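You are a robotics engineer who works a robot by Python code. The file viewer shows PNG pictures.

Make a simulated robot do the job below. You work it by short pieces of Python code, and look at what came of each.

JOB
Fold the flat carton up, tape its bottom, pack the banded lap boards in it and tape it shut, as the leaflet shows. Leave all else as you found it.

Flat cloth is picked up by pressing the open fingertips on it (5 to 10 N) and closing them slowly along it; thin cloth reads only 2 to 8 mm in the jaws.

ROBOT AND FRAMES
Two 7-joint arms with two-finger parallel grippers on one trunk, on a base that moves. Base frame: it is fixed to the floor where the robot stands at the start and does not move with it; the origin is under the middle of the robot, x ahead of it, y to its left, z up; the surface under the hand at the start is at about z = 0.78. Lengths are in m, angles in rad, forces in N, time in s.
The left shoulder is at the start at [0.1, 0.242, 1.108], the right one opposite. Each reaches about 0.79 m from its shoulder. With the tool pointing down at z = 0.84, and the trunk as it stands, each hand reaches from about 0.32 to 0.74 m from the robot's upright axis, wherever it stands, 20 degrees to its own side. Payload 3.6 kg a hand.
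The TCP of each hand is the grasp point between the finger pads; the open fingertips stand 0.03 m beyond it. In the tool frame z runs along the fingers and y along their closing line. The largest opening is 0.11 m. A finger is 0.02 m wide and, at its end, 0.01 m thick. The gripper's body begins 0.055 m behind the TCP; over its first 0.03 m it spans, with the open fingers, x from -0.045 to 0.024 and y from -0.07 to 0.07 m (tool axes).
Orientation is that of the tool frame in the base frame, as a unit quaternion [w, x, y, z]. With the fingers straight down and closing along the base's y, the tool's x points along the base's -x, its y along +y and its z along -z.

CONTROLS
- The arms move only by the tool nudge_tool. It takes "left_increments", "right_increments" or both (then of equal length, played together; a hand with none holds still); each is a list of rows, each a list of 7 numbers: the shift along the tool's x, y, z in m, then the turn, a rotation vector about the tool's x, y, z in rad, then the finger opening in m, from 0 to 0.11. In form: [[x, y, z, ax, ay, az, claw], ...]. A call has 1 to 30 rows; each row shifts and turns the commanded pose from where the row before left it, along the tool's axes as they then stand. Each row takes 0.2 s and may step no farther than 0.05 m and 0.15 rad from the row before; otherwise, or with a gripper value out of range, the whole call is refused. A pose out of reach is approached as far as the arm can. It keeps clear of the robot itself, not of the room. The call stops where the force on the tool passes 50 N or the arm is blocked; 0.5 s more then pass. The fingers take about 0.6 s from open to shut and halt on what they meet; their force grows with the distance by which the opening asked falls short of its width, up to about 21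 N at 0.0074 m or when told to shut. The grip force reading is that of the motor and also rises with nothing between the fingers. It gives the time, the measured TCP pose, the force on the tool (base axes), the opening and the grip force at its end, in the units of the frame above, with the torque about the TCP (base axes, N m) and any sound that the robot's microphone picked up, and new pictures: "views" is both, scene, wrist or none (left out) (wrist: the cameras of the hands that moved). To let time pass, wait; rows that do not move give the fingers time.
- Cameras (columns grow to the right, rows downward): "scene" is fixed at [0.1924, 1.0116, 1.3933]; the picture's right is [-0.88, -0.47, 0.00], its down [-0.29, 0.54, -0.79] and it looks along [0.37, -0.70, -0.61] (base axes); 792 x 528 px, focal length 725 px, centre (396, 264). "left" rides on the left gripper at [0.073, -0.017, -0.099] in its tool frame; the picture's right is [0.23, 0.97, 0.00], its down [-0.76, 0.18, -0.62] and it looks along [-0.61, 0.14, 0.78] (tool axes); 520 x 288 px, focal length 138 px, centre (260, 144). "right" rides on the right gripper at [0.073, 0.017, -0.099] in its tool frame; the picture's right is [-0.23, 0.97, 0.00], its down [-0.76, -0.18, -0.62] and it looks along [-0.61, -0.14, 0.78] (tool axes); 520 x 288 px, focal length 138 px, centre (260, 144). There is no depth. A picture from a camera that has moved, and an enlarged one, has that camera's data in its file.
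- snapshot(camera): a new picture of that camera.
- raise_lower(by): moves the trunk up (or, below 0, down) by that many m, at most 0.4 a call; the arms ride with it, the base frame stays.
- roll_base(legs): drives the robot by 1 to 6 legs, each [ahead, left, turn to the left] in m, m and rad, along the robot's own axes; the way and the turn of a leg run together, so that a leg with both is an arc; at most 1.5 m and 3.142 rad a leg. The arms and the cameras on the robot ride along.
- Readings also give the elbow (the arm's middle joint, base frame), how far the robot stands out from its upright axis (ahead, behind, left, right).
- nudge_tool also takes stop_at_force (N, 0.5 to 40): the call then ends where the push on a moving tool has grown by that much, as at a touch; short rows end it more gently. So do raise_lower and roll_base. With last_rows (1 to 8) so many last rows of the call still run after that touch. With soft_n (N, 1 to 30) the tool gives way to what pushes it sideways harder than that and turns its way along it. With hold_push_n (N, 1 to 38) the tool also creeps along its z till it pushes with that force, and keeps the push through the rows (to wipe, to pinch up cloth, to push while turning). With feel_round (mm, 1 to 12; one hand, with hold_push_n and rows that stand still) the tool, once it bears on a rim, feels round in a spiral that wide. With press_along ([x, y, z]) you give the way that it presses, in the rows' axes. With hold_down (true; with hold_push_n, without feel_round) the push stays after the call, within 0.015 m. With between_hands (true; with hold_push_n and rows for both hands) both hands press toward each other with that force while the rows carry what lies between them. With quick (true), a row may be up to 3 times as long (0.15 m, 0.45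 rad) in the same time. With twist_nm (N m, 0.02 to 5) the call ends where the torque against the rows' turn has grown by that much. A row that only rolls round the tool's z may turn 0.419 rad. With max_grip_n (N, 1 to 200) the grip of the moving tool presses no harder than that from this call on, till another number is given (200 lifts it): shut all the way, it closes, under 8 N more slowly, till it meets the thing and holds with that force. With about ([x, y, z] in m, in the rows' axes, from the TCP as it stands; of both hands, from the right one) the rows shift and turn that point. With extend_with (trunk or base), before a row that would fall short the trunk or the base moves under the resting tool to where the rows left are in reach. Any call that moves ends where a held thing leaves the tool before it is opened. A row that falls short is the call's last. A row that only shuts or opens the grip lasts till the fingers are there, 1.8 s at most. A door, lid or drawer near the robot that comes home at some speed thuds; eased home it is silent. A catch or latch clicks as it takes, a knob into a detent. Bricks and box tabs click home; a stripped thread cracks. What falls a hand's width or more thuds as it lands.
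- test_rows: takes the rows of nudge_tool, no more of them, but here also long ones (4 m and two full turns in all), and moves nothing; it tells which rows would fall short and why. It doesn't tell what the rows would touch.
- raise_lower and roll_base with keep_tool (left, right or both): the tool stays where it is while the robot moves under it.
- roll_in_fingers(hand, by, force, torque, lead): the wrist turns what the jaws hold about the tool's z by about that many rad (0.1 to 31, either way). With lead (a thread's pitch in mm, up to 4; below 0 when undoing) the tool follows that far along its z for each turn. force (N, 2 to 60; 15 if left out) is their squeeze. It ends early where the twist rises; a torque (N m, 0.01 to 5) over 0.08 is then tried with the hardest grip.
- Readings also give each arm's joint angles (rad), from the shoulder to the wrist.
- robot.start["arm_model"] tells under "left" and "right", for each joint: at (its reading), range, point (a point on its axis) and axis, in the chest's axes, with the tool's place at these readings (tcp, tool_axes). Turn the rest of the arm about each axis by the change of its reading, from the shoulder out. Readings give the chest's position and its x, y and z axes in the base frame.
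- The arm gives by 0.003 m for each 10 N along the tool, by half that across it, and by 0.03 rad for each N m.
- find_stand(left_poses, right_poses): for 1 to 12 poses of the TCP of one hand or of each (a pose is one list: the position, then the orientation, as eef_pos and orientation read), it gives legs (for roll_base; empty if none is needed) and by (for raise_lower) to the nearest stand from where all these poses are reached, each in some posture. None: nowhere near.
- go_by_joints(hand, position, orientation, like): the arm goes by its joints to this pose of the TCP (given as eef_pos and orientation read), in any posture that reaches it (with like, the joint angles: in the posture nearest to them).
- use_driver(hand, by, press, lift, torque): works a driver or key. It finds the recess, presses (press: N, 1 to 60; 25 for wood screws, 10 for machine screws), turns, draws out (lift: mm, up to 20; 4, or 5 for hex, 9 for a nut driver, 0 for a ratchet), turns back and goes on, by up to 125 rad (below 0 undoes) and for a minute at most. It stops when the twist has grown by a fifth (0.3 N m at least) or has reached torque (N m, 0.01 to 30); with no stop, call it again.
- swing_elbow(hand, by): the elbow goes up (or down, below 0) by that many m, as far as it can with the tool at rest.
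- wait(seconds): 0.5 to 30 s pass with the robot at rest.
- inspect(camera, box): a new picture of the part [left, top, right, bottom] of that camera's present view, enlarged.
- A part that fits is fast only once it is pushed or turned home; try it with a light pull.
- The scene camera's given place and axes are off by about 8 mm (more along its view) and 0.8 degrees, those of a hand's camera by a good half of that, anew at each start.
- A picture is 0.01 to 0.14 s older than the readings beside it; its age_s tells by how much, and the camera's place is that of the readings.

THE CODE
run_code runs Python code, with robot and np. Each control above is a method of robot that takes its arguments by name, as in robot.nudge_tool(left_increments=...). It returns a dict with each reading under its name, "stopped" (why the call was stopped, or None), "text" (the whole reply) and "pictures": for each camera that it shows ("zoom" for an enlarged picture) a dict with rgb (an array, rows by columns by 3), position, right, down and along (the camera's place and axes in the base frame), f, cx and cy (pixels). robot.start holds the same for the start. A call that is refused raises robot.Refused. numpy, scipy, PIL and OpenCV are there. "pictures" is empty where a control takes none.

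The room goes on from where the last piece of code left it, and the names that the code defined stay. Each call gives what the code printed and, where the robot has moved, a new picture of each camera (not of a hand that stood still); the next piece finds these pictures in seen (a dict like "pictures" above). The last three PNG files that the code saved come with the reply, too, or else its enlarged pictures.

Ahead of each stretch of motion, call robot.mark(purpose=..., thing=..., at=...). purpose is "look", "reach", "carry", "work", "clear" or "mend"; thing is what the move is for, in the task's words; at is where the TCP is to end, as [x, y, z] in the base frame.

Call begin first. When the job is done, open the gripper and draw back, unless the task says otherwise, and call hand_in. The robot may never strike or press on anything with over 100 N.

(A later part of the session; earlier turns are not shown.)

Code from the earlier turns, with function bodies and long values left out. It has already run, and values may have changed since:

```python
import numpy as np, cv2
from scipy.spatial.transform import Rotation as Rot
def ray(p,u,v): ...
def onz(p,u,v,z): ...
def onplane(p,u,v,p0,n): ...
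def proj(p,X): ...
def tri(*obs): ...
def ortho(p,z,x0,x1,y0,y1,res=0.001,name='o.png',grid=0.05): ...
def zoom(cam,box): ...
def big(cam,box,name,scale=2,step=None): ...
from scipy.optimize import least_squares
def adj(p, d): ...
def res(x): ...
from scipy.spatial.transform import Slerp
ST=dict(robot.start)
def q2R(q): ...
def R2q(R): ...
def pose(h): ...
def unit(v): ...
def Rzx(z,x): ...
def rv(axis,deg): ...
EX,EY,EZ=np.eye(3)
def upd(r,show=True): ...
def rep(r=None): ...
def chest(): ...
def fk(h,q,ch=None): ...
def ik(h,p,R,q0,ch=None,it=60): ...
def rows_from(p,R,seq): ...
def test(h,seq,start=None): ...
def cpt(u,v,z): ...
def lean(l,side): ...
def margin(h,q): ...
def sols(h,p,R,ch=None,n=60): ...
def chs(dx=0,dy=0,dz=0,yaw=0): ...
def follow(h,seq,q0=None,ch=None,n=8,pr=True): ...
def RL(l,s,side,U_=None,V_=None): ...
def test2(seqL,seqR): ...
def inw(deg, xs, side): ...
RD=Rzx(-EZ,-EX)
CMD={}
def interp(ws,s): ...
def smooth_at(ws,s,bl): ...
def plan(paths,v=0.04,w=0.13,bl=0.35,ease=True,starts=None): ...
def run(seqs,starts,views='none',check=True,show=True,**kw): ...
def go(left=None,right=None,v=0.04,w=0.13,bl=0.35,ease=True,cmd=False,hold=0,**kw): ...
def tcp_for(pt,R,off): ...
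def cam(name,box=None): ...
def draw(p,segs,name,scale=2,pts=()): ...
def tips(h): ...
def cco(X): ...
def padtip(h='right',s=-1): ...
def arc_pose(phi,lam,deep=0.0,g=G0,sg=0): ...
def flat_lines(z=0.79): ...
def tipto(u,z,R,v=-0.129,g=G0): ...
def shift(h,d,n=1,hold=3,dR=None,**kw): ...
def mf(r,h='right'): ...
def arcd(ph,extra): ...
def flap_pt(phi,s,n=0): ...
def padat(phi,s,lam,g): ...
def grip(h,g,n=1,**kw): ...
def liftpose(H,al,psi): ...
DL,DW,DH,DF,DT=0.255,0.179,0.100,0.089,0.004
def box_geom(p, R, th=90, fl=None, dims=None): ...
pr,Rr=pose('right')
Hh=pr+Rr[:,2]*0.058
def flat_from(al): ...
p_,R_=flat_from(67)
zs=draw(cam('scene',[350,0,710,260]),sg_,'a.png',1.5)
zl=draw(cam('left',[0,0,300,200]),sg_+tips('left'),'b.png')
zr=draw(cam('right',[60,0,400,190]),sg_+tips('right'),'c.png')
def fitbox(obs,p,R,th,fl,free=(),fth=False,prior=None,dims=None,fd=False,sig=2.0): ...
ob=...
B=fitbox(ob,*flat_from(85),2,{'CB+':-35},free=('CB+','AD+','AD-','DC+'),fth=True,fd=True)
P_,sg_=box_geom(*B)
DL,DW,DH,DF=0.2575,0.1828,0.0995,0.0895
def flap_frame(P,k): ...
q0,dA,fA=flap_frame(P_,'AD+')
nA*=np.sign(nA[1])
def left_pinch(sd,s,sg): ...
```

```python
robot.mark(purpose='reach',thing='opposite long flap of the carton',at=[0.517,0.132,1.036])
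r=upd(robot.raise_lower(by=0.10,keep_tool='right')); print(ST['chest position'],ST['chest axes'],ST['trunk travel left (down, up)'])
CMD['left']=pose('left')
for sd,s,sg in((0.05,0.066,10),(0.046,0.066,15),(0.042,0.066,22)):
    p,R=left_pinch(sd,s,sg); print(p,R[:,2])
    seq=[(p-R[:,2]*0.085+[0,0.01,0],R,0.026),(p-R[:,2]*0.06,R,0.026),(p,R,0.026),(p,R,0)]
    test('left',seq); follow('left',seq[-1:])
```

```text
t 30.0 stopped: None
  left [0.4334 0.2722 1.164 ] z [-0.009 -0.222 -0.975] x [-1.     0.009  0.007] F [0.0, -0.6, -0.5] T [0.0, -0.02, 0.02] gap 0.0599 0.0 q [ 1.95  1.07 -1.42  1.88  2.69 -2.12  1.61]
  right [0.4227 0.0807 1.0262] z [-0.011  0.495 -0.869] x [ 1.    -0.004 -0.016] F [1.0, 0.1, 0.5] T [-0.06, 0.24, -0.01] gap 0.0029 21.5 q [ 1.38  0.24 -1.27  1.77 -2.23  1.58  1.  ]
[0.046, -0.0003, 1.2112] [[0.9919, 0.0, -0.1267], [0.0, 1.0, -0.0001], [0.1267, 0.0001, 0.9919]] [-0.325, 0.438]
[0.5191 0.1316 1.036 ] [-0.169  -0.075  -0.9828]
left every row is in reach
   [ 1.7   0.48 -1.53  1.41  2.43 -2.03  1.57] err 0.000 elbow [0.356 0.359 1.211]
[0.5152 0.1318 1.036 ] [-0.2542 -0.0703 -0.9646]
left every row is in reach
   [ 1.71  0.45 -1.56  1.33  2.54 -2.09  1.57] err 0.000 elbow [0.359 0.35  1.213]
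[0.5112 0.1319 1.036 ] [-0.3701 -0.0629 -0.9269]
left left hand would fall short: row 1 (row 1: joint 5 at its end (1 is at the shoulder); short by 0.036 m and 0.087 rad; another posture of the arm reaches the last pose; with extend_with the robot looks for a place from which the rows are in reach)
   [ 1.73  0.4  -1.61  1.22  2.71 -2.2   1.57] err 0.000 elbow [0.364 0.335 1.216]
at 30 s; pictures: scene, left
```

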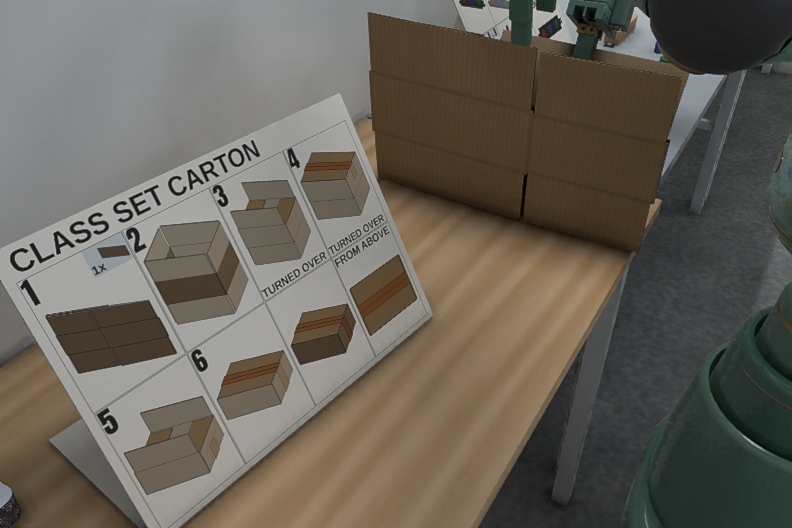

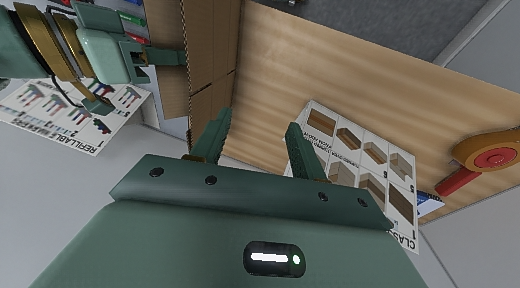

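```python
pLp,RLp=left_pinch(0.046,0.066,15)
r=go(left=[(pLp-RLp[:,2]*0.105+[0,0.03,0],RLp,0.03),(pLp-RLp[:,2]*0.068,RLp,0.024)],cmd=True,hold=1)
zl=draw(cam('left',[100,0,420,190]),sg_+tips('left'),'b.png')
zr=draw(cam('right',[0,0,340,190]),tips('left')+[P_['AD+']],'c.png')
```

```text
t 32.2 stopped: None
  left [0.5303 0.137  1.1029] z [-0.255 -0.071 -0.964] x [-0.966  0.058  0.252] F [0.6, 0.0, 0.4] T [-0.01, 0.03, 0.0] gap 0.0235 0.1 q [ 1.86  0.41 -1.6   1.21  2.74 -2.23  1.59]
  right [0.4224 0.0802 1.0265] z [-0.011  0.495 -0.869] x [ 1.    -0.004 -0.016] F [-1.0, -0.5, 0.1] T [-0.07, 0.23, 0.04] gap 0.0031 21.2 q [ 1.39  0.24 -1.27  1.78 -2.23  1.58  1.  ]
  * left joints allow a turn about the tool's z of [5.061, -1.571]
   err left [-2.1  0.5  1.3] mm [-0.1  0.1 -0. ] deg; rows 8
at 32 s; pictures: scene, left, b.png, c.png
```

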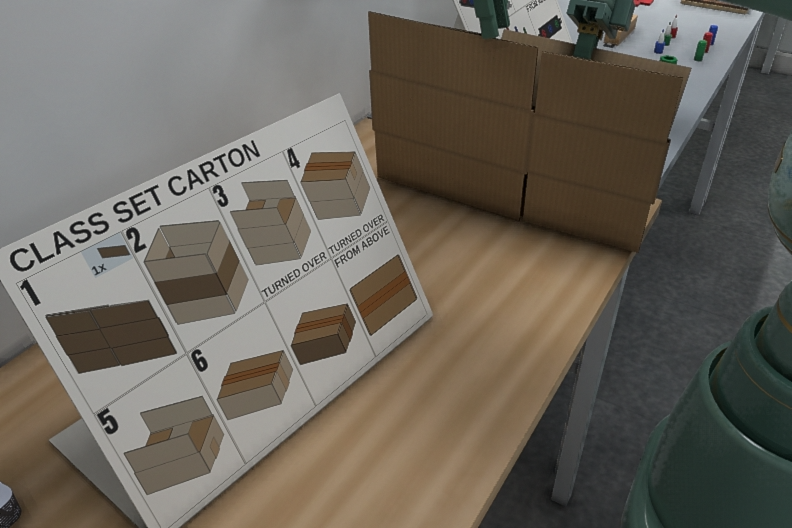

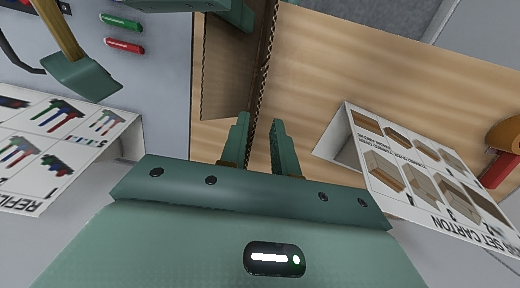

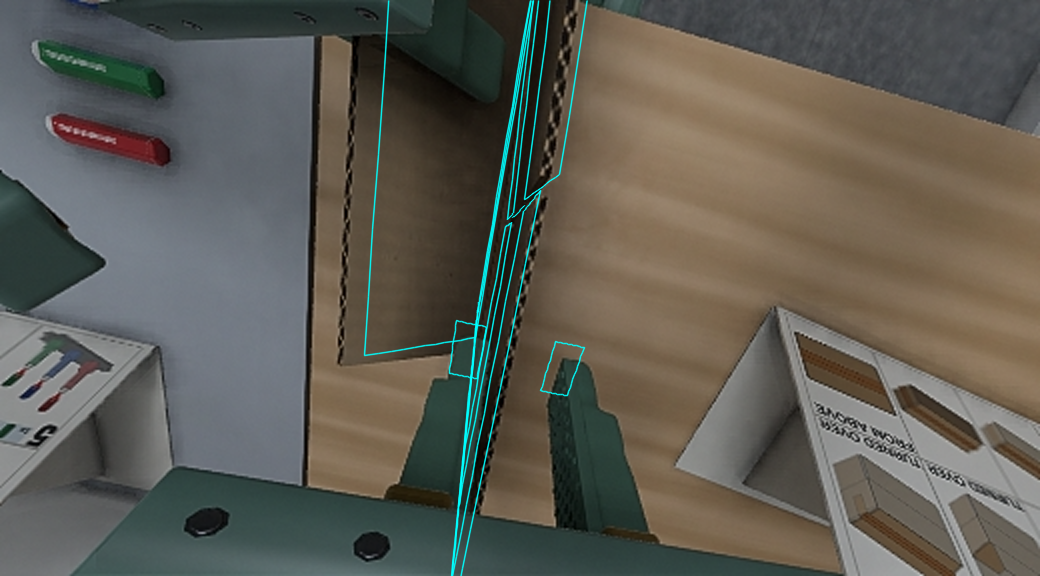

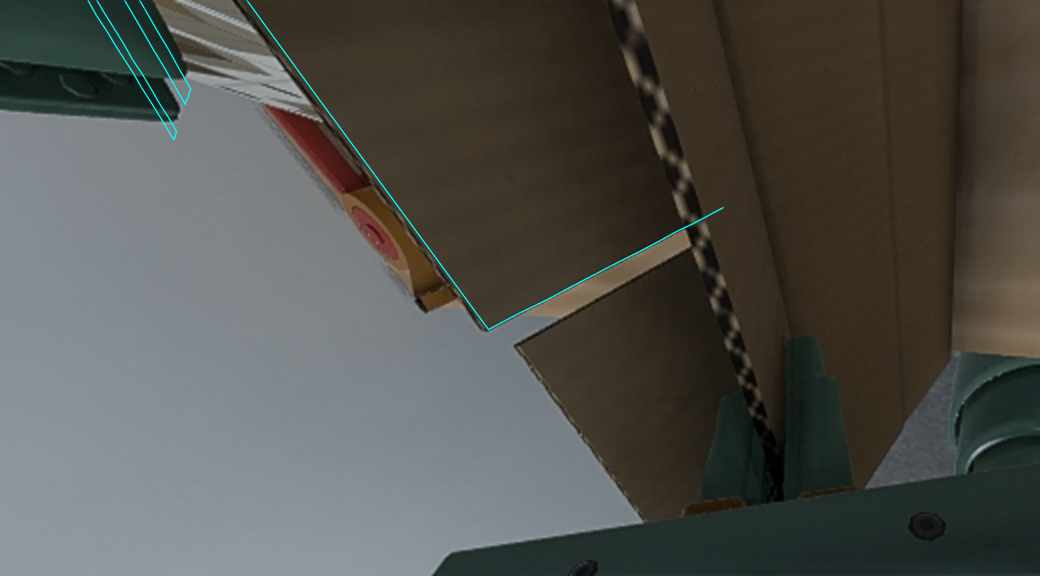

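```python
pLp=pLp+[0,-0.0015,0]
r=go(left=[(pLp,RLp,0.022)],cmd=True,v=0.022)
if r and not r['stopped']: grip('left',0.0)
```

```text
t 33.6 stopped: None
  left [0.5144 0.1311 1.0375] z [-0.257 -0.069 -0.964] x [-0.966  0.057  0.254] F [-1.7, 0.1, -0.3] T [-0.01, 0.01, 0.0] gap 0.0226 0.0 q [ 1.73  0.45 -1.59  1.34  2.55 -2.07  1.56]
  right [0.4223 0.0802 1.0266] z [-0.011  0.495 -0.869] x [ 1.    -0.004 -0.016] F [0.1, -0.2, -0.1] T [-0.07, 0.24, 0.03] gap 0.0031 21.0 q [ 1.39  0.24 -1.27  1.78 -2.23  1.58  1.  ]
  * left joints allow a turn about the tool's z of [5.061, -1.92]
   err left [-0.8  0.8  1.5] mm [ 0.1  0.2 -0.1] deg; rows 5
t 34.2 stopped: None
  left [0.5131 0.1304 1.0367] z [-0.259 -0.073 -0.963] x [-0.965  0.056  0.256] F [1.2, -0.1, 0.3] T [0.0, 0.02, 0.14] gap 0.0032 21.0 q [ 1.73  0.45 -1.59  1.34  2.55 -2.07  1.56]
  right [0.4223 0.0803 1.0265] z [-0.011  0.493 -0.87 ] x [ 1.    -0.006 -0.016] F [0.1, 0.5, 0.3] T [-0.13, 0.2, -0.07] gap 0.0033 20.7 q [ 1.39  0.24 -1.27  1.78 -2.23  1.58  1.  ]
  * left_mean force [0.16, -0.36, 0.42]
  * right_mean force [-0.37, -0.52, -0.35]
  * left joints allow a turn about the tool's z of [5.061, -1.92]
at 34 s; pictures: scene, left
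```

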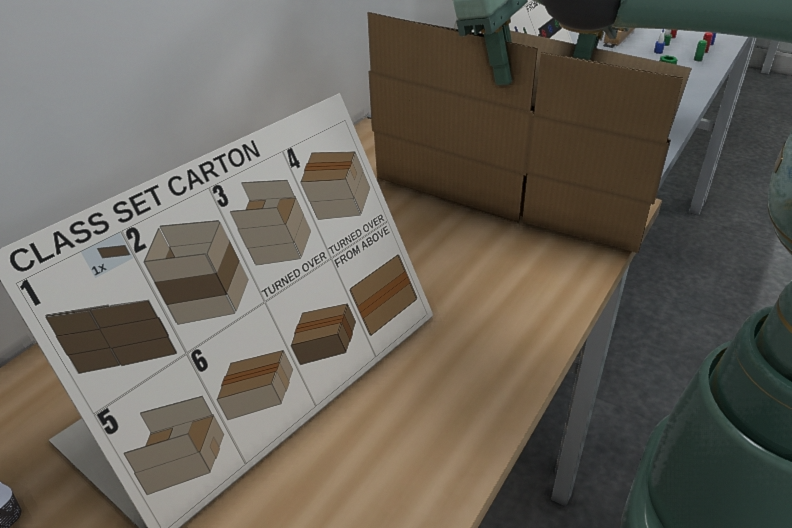

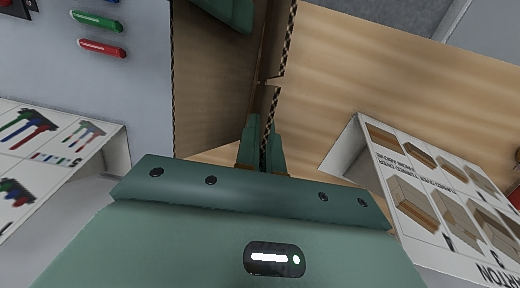

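```python
def wall_frames(p,R,th):
    t=np.radians(th); return (p,R),(p+R@(DW*np.array([np.cos(t),np.sin(t),0])),R)
fr,fl_=wall_frames(B[0],B[1],B[2])
def rel(f,h): return f[1].T@(h[0]-f[0]),f[1].T@h[1]
def app(f,r): return f[0]+f[1]@r[0],f[1]@r[1]
relR=rel(fr,CMD['right']); relL=rel(fl_,CMD['left'])
c0=(fr[0]+fl_[0])/2; print(c0)
def hands_for(c,R,th):
    t=np.radians(th); p=np.array(c)-R@(DW/2*np.array([np.cos(t),np.sin(t),0])); a,b=wall_frames(p,R,th)
    return (*app(b,relL),0.0),(*app(a,relR),0.0)
c1=np.array([0.475,0.065,0.927])
sl=Slerp([0,1],Rot.from_matrix([B[1],np.eye(3)]))
wsL,wsR=[],[]
for s in np.linspace(0,1,13)[1:]:
    c=c0+(c1-c0)*s; c[2]=c0[2]+(c1[2]+0.002-c0[2])*min(1,s*5)
    a,b=hands_for(c,sl(min(1,s*2)).as_matrix(),B[2]+(90-B[2])*s); wsL.append(a); wsR.append(b)
robot.mark(purpose='work',thing='flat carton (open it square)',at=list(map(float,wsL[-1][0])))
r=go(left=wsL,right=wsR,cmd=True,v=0.016,bl=0,hold=3)
```

```text
[0.5039 0.1128 0.9205]
t 37.5 stopped: None
  left [0.3945 0.1551 1.0474] z [-0.262  0.008 -0.965] x [-0.965 -0.003  0.262] F [2.1, -4.7, -0.1] T [-0.24, -0.13, 0.07] gap 0.0032 20.6 q [ 1.83  0.68 -1.66  1.93  2.56 -1.99  1.9 ]
  right [ 0.4846 -0.0637  1.0296] z [-0.028  0.584 -0.811] x [ 1.     0.028 -0.014] F [-0.2, 4.1, -1.3] T [0.17, 0.09, -0.2] gap 0.0033 21.1 q [ 1.32  0.62 -1.14  1.75 -1.95  1.54  0.55]
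  * left_mean force [1.05, -4.09, -0.69]
  * right_mean force [-1.39, 4.21, -0.51]
  * left joints allow a turn about the tool's z of [5.411, -1.745]
  * right joints allow a turn about the tool's z of [2.967, -3.491]
   err left [-0.8 -0.4  1.8] mm [-0.7  0.2  0.1] deg; rows 16
   err right [ 0.3  1.6 -0.6] mm [-0.2  0.6 -0.5] deg; rows 16
at 38 s; pictures: scene, right, left
```

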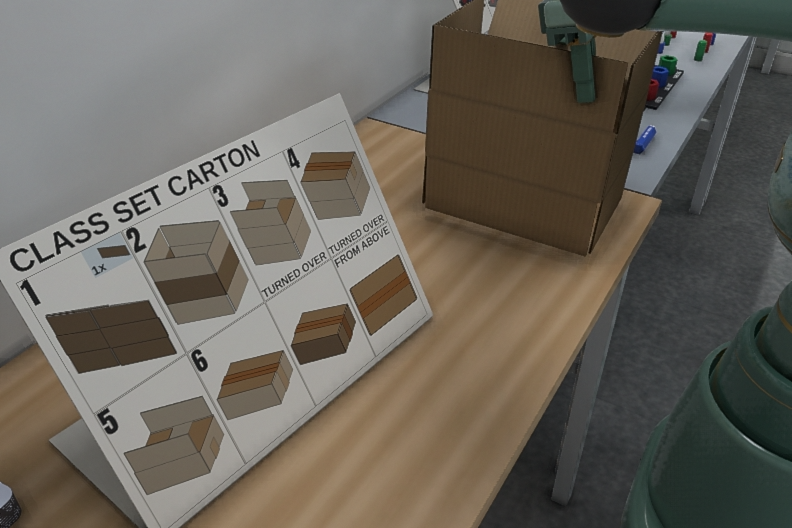

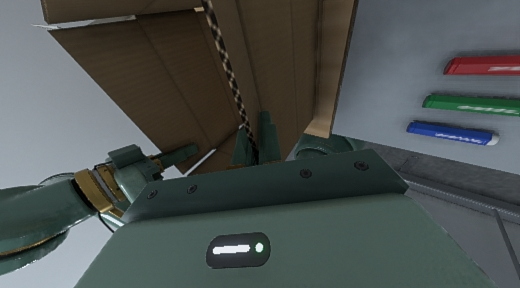

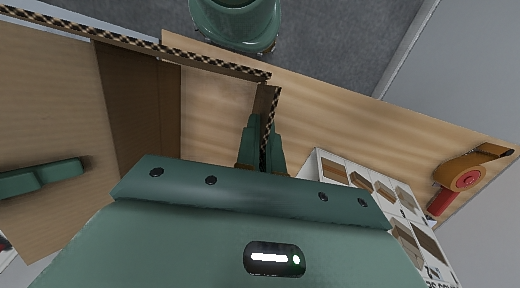

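```python
DW0=DW; DW=0.1785
def shear(r,th):
    t=np.radians(th); tang=np.array([-np.sin(t),np.cos(t),0]); rad=np.array([np.cos(t),np.sin(t),0])
    f=(np.array(r['left_mean force'])-np.array(r['right_mean force']))/2; return 'th %.0f tang %.2f rad %.2f'%(th,f@tang,f@rad)
def sweep(th0,th1,ca,cb,n=10,**kw):
    wsL,wsR=[],[]
    for s in np.linspace(0,1,n+1)[1:]:
        a,b=hands_for(np.array(ca)+(np.array(cb)-ca)*s,np.eye(3),th0+(th1-th0)*s); wsL.append(a); wsR.append(b)
    return go(left=wsL,right=wsR,cmd=True,v=0.018,bl=0,hold=4,**kw)
c1=np.array([0.475,0.065,0.929]); c2=np.array([0.50,0.065,0.929])
r=sweep(90,153,c1,c2); print(shear(r,153))
```

```text
t 40.0 stopped: None
  left [0.3426 0.1065 1.0469] z [-0.25   0.01  -0.968] x [-0.968 -0.017  0.25 ] F [8.6, -0.4, -0.4] T [-0.08, -0.26, 0.54] gap 0.0064 21.3 q [ 1.84  0.58 -1.65  2.09  2.52 -1.87  2.1 ]
  right [ 0.5869 -0.0142  1.0282] z [-0.043  0.587 -0.809] x [ 0.998  0.055 -0.014] F [-9.4, 0.2, -2.1] T [0.06, 0.07, 0.54] gap 0.0055 21.1 q [ 1.47  0.28 -1.2   1.1  -1.89  1.59  0.22]
  * left_mean force [9.52, -0.13, -0.27]
  * right_mean force [-9.34, 0.21, -0.94]
  * left joints allow a turn about the tool's z of [5.76, -1.745]
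  * right joints allow a turn about the tool's z of [3.142, -3.142]
   err left [1.8 1.9 1.3] mm [-0.4 -0.5  0.8] deg; rows 12
   err right [-1.9  0.2 -2. ] mm [0.1 0.6 1. ] deg; rows 12
th 153 tang -4.13 rad -8.48
at 40 s; pictures: scene, right, left
```

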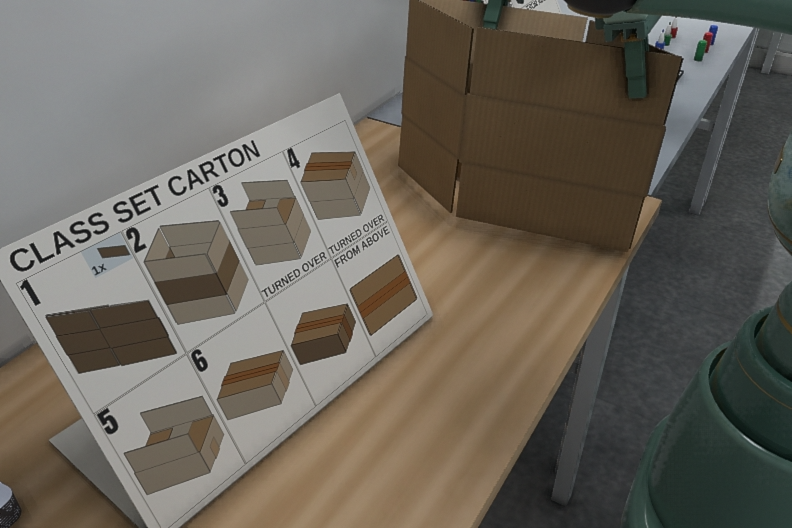

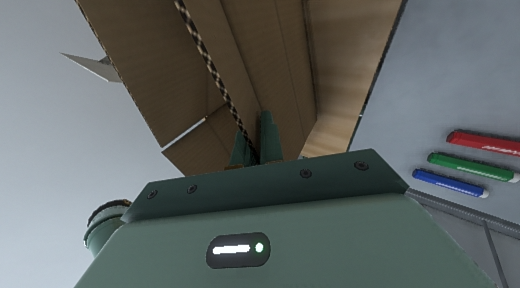

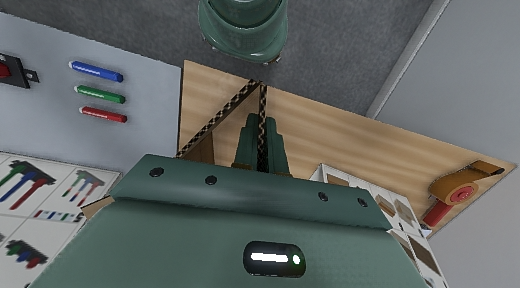

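```python
r=sweep(153,92,c2,c1); print(shear(r,92))
```

```text
t 42.5 stopped: None
  left [0.3904 0.1536 1.046 ] z [-0.269  0.011 -0.963] x [-0.963 -0.01   0.269] F [0.5, -2.1, -0.9] T [-0.15, 0.26, 0.29] gap 0.0028 20.7 q [ 1.84  0.68 -1.67  1.94  2.57 -1.98  1.91]
  right [ 0.4897 -0.0632  1.0306] z [-0.014  0.584 -0.812] x [ 1.     0.021 -0.001] F [-0.8, 2.9, -1.0] T [-0.05, -0.35, -0.43] gap 0.0031 20.5 q [ 1.33  0.62 -1.15  1.74 -1.95  1.52  0.56]
  * left_mean force [0.39, -2.4, -0.25]
  * right_mean force [-0.56, 1.88, -0.96]
  * left joints allow a turn about the tool's z of [5.411, -1.745]
  * right joints allow a turn about the tool's z of [2.967, -3.491]
   err left [-1.8  0.3  0.4] mm [-0.5  0.6  0.4] deg; rows 12
   err right [ 2.3 -0.1  0.4] mm [-0.2 -0.1 -0.9] deg; rows 12
th 92 tang -0.40 rad -2.16
at 43 s; pictures: scene, right, left
```

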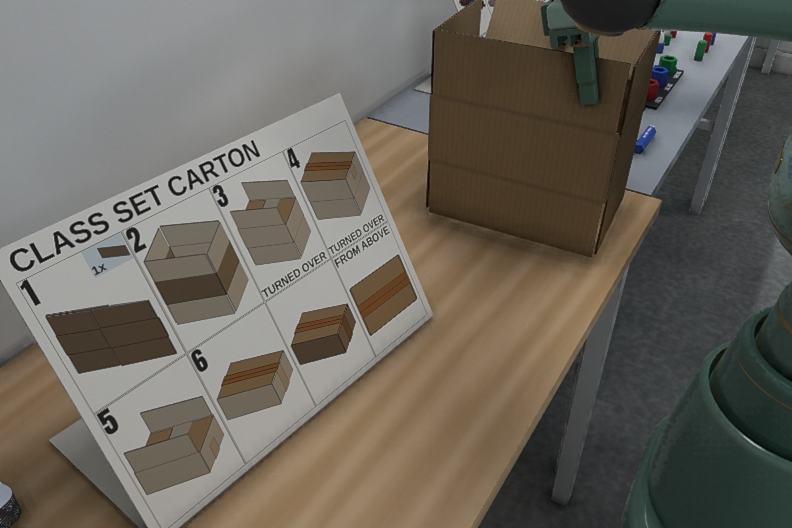

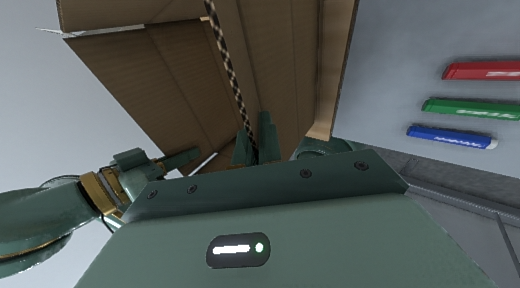

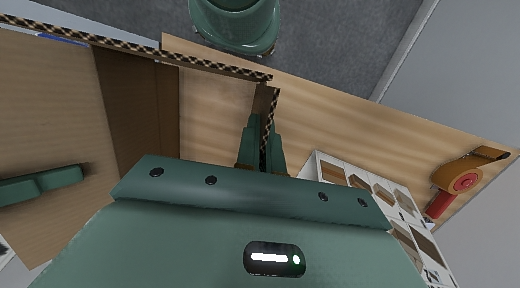

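```python
def short_pose(end,phi,cx,cy,zh,r=0.068,lean=0.0,off=0.0,g=0.08,xs=None):
    # end=-1 near flap (left hand), +1 far flap (right hand); returns TCP pose with the fingertip on the flap's outer face
    a=np.radians(phi); hinge=np.array([cx+end*DL/2,cy,zh])
    f=np.array([-end*np.sin(a),0,np.cos(a)]); n=np.array([end*np.cos(a),0,np.sin(a)])
    R=rv(EY,-lean)@Rzx(-EZ,[xs or end,0,0]); z=R[:,2]; ex=rv(EY,-lean)@EX
    # fingertip as a rounded box: 0.006 half flat + 0.004 radius
    cands=[0.026*z+s*0.006*ex for s in(1,-1)]
    k=min(c@n for c in cands)
    mid=0.026*z
    p=hinge+f*r+n*(DT+0.004+off)-mid+n*(mid@n-k)
    return (p,R,g)
cx,cy=0.455,0.06; zh=0.78+DF+DH-0.001
phis=[0,30,60,90,115,135]
for ln in(8,15):
    Ls=[(np.array([0.37,0.15,1.11]),RD,.04),(np.array([0.31,0.08,1.11]),RD,.08)]+[short_pose(-1,ph,cx,cy,zh,off=0.006*(ph==0)) for ph in phis]
    Rs=[(np.array([0.49,-0.1,1.1]),inw(30,1,-1),.04),(np.array([0.595,0.03,1.1]),rv(EY,-ln)@inw(5,1,-1),.08)]+[short_pose(1,ph,cx,cy,zh,lean=ln*max(0,1-ph/70),off=0.006*(ph==0)) for ph in phis]
    test2(Ls,Rs)
for a,b in zip(Ls,Rs): print(a[0],b[0])
```

```text
every row is in reach
every row is in reach
[0.37 0.15 1.11] [ 0.49 -0.1   1.1 ]
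[0.31 0.08 1.11] [0.595 0.03  1.1  ]
[0.3063 0.06   1.062 ] [0.5968 0.06   1.0611]
[0.3488 0.06   1.0595] [0.5576 0.06   1.0594]
[0.3796 0.06   1.0375] [0.5295 0.06   1.0377]
[0.3943 0.06   1.002 ] [0.5157 0.06   1.002 ]
[0.3923 0.06   0.9748] [0.5177 0.06   0.9748]
[0.383  0.06   0.9546] [0.527  0.06   0.9546]
at 43 s; pictures: scene
```

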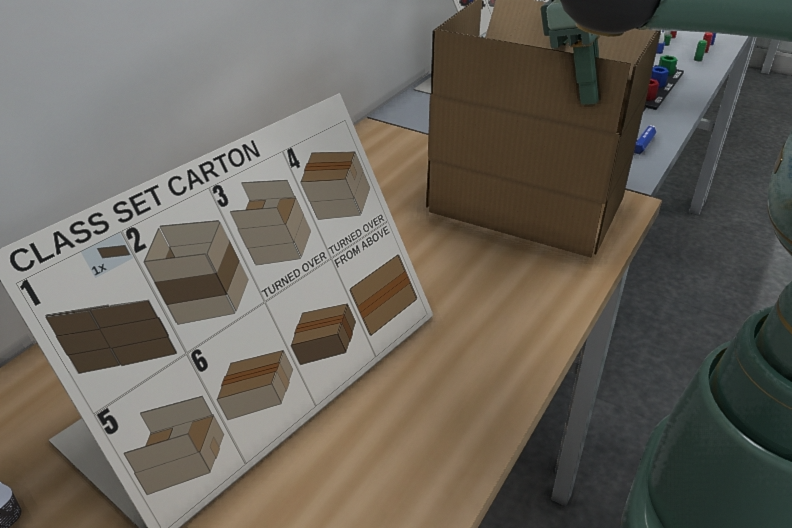

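```python
a,b=hands_for([0.458,0.061,0.927],np.eye(3),93); a2,b2=hands_for([0.455,0.06,0.9205],np.eye(3),93)
robot.mark(purpose='carry',thing='opened carton (set it down)',at=list(map(float,a2[0])))
r=go(left=[a,a2],right=[b,b2],cmd=True,v=0.01,hold=3)
```

```text
t 44.0 stopped: None
  left [0.3693 0.1493 1.0392] z [-0.268  0.011 -0.963] x [-0.964 -0.01   0.267] F [-0.1, -1.8, -0.8] T [-0.13, 0.18, 0.3] gap 0.0028 21.1 q [ 1.8   0.7  -1.65  2.03  2.53 -1.95  1.97]
  right [ 0.4703 -0.0673  1.0219] z [-0.012  0.586 -0.81 ] x [1.    0.021 0.   ] F [-0.1, 0.9, 0.2] T [0.03, -0.31, -0.4] gap 0.0031 20.6 q [ 1.29  0.66 -1.15  1.83 -1.96  1.5   0.6 ]
  * left_mean force [0.35, -1.45, -0.31]
  * right_mean force [-0.66, 1.11, 1.3]
  * left joints allow a turn about the tool's z of [5.585, -1.745]
  * right joints allow a turn about the tool's z of [2.967, -3.491]
   err left [-1.4  1.   2.1] mm [-0.5  0.5  0.4] deg; rows 7
   err right [1.4 0.7 0.2] mm [-0.  -0.2 -0.9] deg; rows 7
at 44 s; pictures: scene, right, left
```

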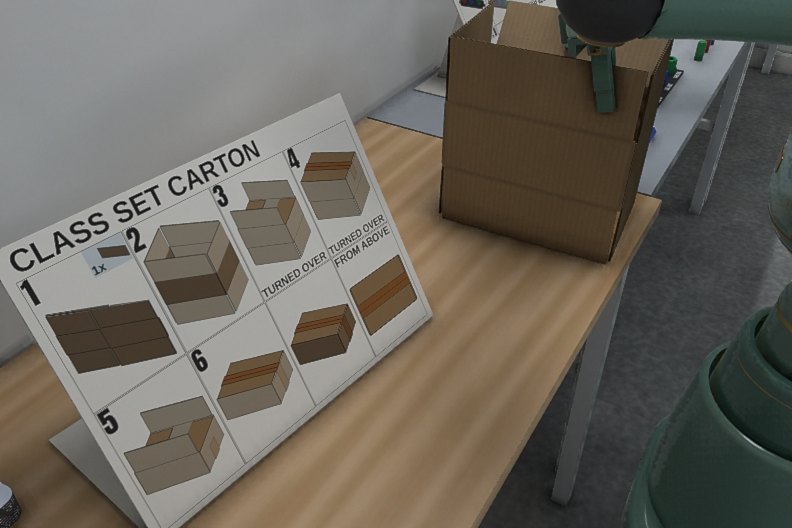

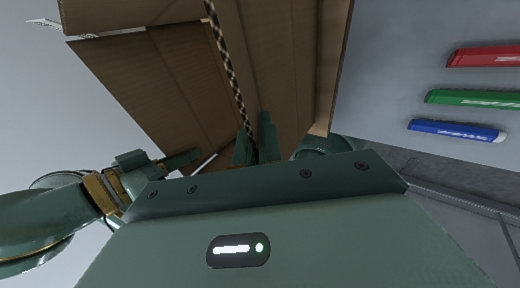

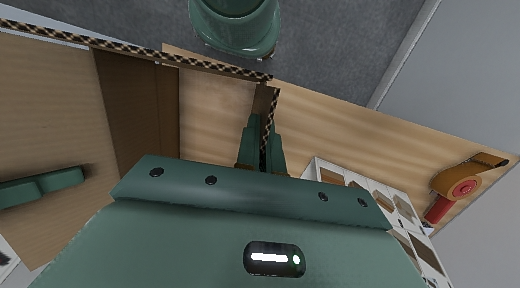

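```python
robot.mark(purpose='reach',thing='short bottom flaps of the carton',at=[0.306,0.06,1.062])
pl,Rl=CMD['left']; pr,Rr=CMD['right']
r=upd(robot.nudge_tool(left_increments=[[0,0,0,0,0,0,0.025]],right_increments=[[0,0,0,0,0,0,0.025]],views='none'),False); GAP={'left':.025,'right':.025}
r=go(left=[(pl-Rl[:,2]*0.07,Rl,.04),(np.array([0.345,0.11,1.125]),RD,.07),(np.array([0.31,0.07,1.11]),RD,.08)],
     right=[(pr-Rr[:,2]*0.075,Rr,.04),(np.array([0.53,-0.04,1.125]),inw(15,1,-1),.07),(np.array([0.59,0.05,1.11]),rv(EY,-8)@inw(0,1,-1),.08)],cmd=True,hold=1)
Bp=np.array([0.455,0.06-DW/2,0.9205]); P_,sg_=box_geom(Bp,np.eye(3),90,{'CB+':-35})
zs=draw(cam('scene',[400,0,720,280]),sg_,'a.png',1.5)
zl=draw(cam('left',[60,20,420,220]),sg_,'b.png')
zr=draw(cam('right',[100,20,460,220]),sg_,'c.png')
```

```text
t 47.0 stopped: None
  left [0.3097 0.0702 1.1124] z [-0.    -0.002 -1.   ] x [-1.     0.008 -0.   ] F [0.0, 0.4, 0.6] T [-0.01, 0.0, 0.02] gap 0.0791 0.0 q [ 2.08  0.48 -1.57  2.26  2.5  -1.8   2.32]
  right [0.592  0.0503 1.1096] z [ 0.128 -0.    -0.992] x [ 0.992 -0.004  0.128] F [0.0, -0.2, -0.4] T [-0.01, -0.04, 0.0] gap 0.0795 0.0 q [ 1.89 -0.21 -1.6   0.65 -2.14  1.95  0.23]
  * left joints allow a turn about the tool's z of [5.934, -1.571]
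  * right joints allow a turn about the tool's z of [2.967, -3.142]
   err left [-0.3  0.2  2.4] mm [-0.1  0.  -0.5] deg; rows 10
   err right [ 2.   0.3 -0.4] mm [ 0.   0.7 -0.2] deg; rows 10
at 47 s; pictures: scene, right, left, a.png, b.png, c.png
```

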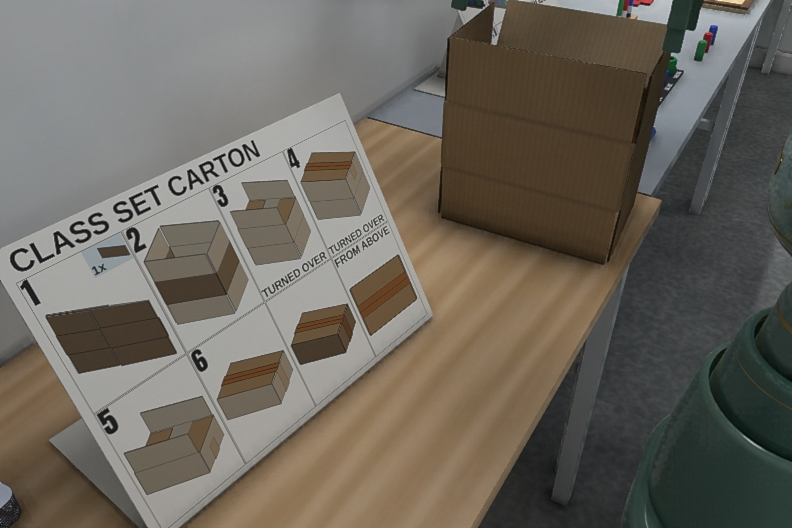

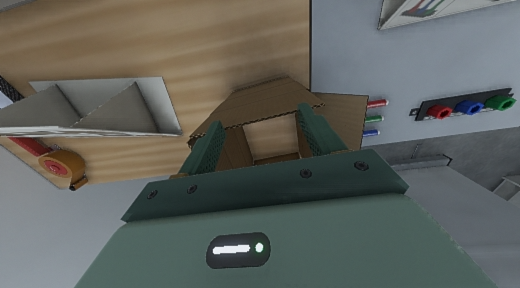

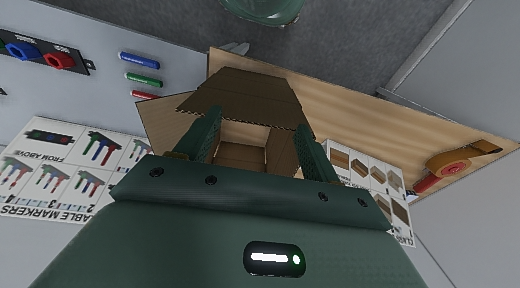

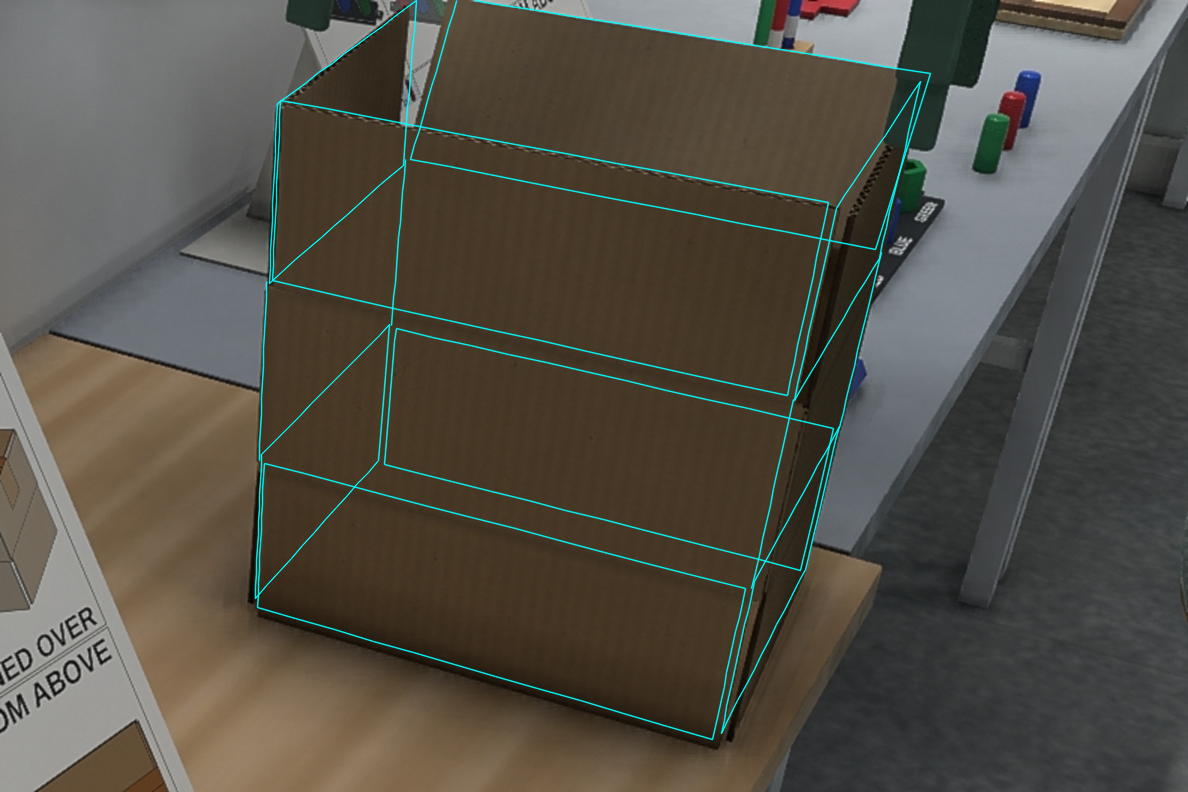

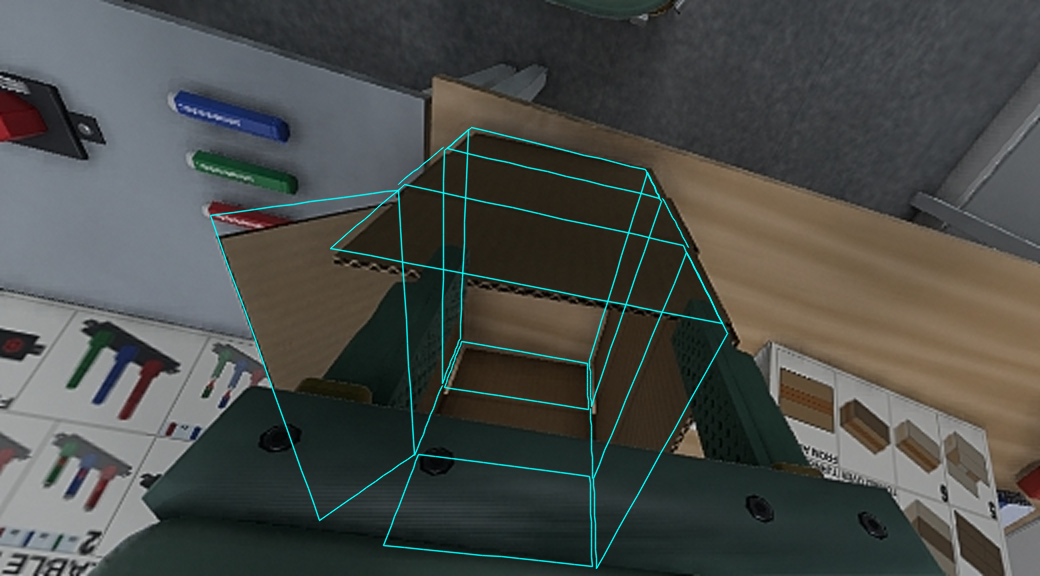

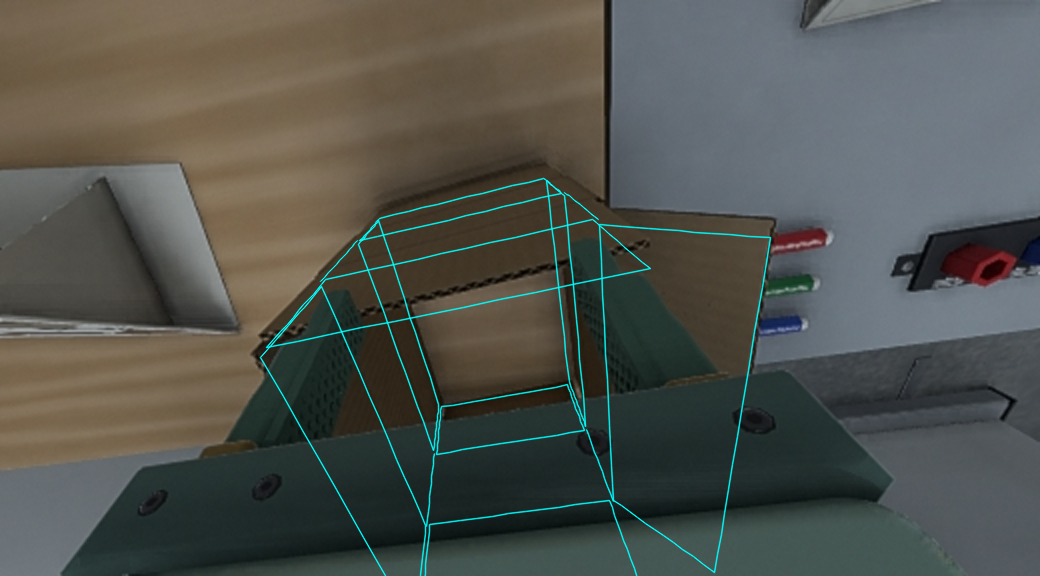

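```python
cx,cy=0.457,0.061
def sp(ph,off=0,r=0.068): return short_pose(-1,ph,cx,cy,zh,r=r,off=off),short_pose(1,ph,cx,cy,zh,r=r,lean=8*max(0,1-ph/70),off=off)
a,b=sp(0,0.009)
go(left=[a],right=[b],cmd=True,v=0.025,show=False)
ws=[sp(ph) for ph in(0,8,18,30,45,60,75,88)]
robot.mark(purpose='work',thing='short bottom flaps of the carton (fold them in)',at=list(map(float,ws[-1][0][0])))
r=go(left=[w[0] for w in ws],right=[w[1] for w in ws],cmd=True,v=0.011,bl=0,hold=3)
```

```text
t 51.2 stopped: None
  left [0.3952 0.0593 1.0068] z [-0.004 -0.002 -1.   ] x [-1.     0.006  0.004] F [-1.1, -0.5, 2.2] T [0.09, 0.03, 0.03] gap 0.0791 0.0 q [ 1.74  0.44 -1.66  1.99  2.14 -1.79  2.1 ]
  right [0.5199 0.0615 1.0039] z [-0.006  0.    -1.   ] x [ 1.    -0.006 -0.006] F [2.6, 0.4, 2.2] T [0.09, -0.05, -0.06] gap 0.079 0.0 q [ 1.66 -0.08 -1.57  1.05 -2.2   1.89  0.54]
  * left_mean force [-2.02, 0.06, 1.92]
  * right_mean force [1.65, -0.02, 2.52]
  * left joints allow a turn about the tool's z of [5.76, -1.745]
  * right joints allow a turn about the tool's z of [2.618, -3.491]
   err left [-0.7 -1.7  2.2] mm [-0.1  0.2 -0.3] deg; rows 16
   err right [ 1.8  0.5 -0.7] mm [ 0.   0.3 -0.3] deg; rows 16
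at 51 s; pictures: scene, right, left
```

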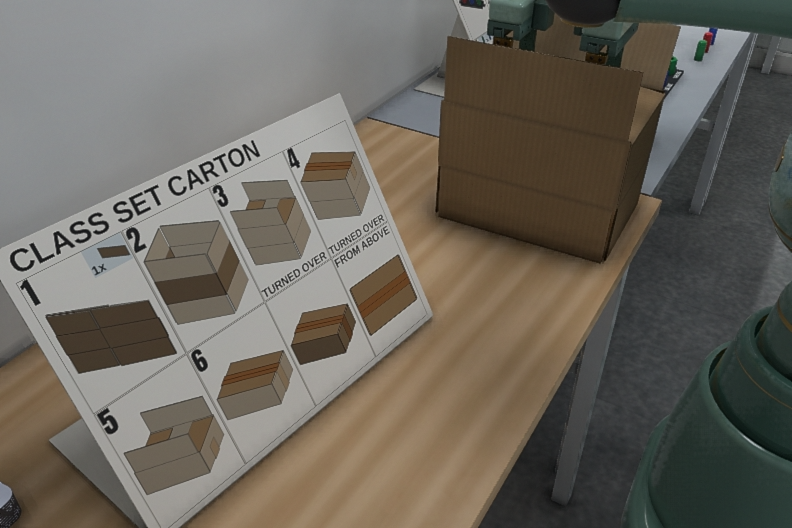

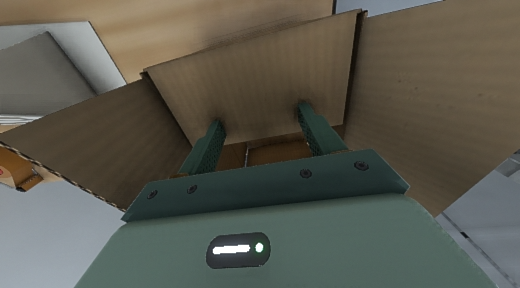

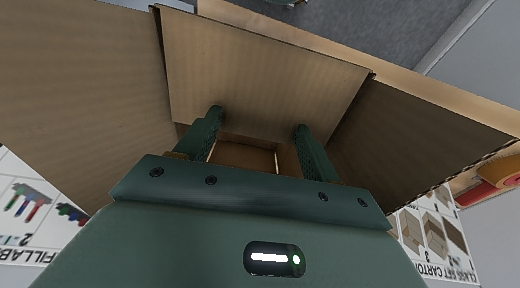

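```python
ws=[sp(ph) for ph in(100,112,124,135)]
r=go(left=[w[0] for w in ws],right=[w[1] for w in ws],cmd=True,v=0.012,bl=0,hold=3)
ws=[sp(ph) for ph in(115,90)]
robot.mark(purpose='reach',thing='long bottom flaps of the carton',at=[0.43,0.19,1.07])
r=go(left=[w[0] for w in ws]+[(np.array([0.39,0.065,1.06]),RD,0.06),(np.array([0.385,0.085,1.115]),RD,0.04)],right=[w[1] for w in ws]+[(np.array([0.525,0.055,1.06]),inw(0,1,-1),0.06),(np.array([0.525,0.02,1.115]),inw(5,1,-1),0.04)],cmd=True,v=0.03,hold=1)
```

```text
t 53.1 stopped: None
  left [0.3816 0.0609 0.9571] z [-0.004  0.002 -1.   ] x [-1.     0.006  0.004] F [1.1, 0.2, 3.5] T [0.11, -0.05, -0.02] gap 0.0791 0.0 q [ 1.63  0.44 -1.72  2.01  1.98 -1.73  2.12]
  right [0.5277 0.0616 0.9558] z [-0.008 -0.006 -1.   ] x [ 1.    -0.004 -0.008] F [-0.4, 0.0, 3.2] T [-0.03, 0.04, 0.03] gap 0.079 0.1 q [ 1.58 -0.11 -1.61  0.96 -2.22  1.8   0.52]
  * left_mean force [0.75, -0.45, 3.05]
  * right_mean force [-1.32, -0.39, 3.15]
  * left joints allow a turn about the tool's z of [5.585, -1.571]
  * right joints allow a turn about the tool's z of [2.618, -3.491]
   err left [-3.4 -0.1  2.5] mm [ 0.1  0.2 -0.3] deg; rows 9
   err right [-1.3  0.6  1.2] mm [-0.3  0.5 -0.2] deg; rows 9
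t 55.9 stopped: None
  left [0.3806 0.0862 1.1167] z [-0.004 -0.004 -1.   ] x [-1.     0.002  0.004] F [0.2, -0.2, 0.1] T [0.02, -0.01, 0.01] gap 0.0404 0.0 q [ 2.02  0.52 -1.59  2.03  2.5  -1.91  2.12]
  right [0.5263 0.0202 1.1147] z [-0.004  0.086 -0.996] x [ 1.    -0.006 -0.004] F [-0.1, 0.5, 0.4] T [0.02, -0.01, 0.04] gap 0.0407 0.0 q [ 1.86  0.08 -1.5   1.17 -2.07  2.    0.45]
  * left joints allow a turn about the tool's z of [5.76, -1.745]
  * right joints allow a turn about the tool's z of [2.793, -3.491]
   err left [-4.4  1.2  1.7] mm [-0.2  0.2 -0.1] deg; rows 9
   err right [ 1.3  0.2 -0.3] mm [-0.1  0.2 -0.3] deg; rows 9
at 56 s; pictures: scene, right, left
```

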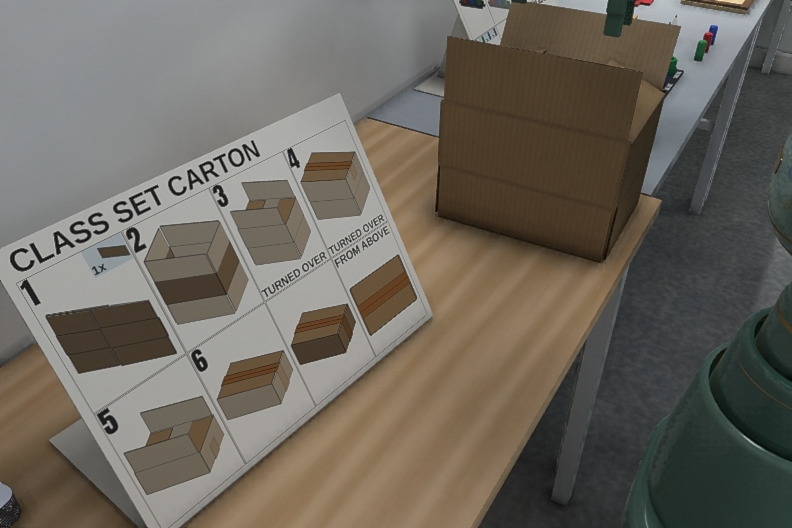

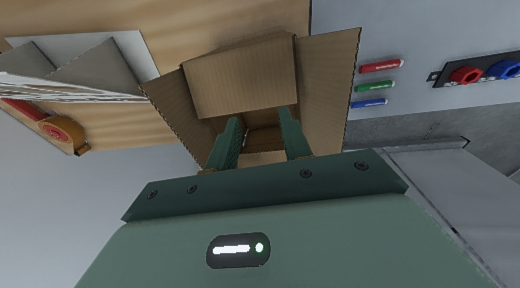

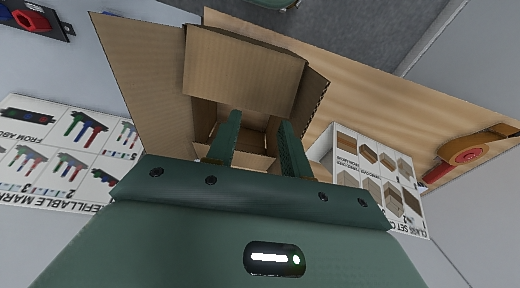

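```python
zs=draw(cam('scene',[400,0,720,280]),[],'a.png',1.5)
zl=draw(cam('left',[70,0,360,180]),[],'b.png')
zr=draw(cam('right',[110,10,400,190]),[],'c.png')
```

```text
at 56 s; pictures: a.png, b.png, c.png
```

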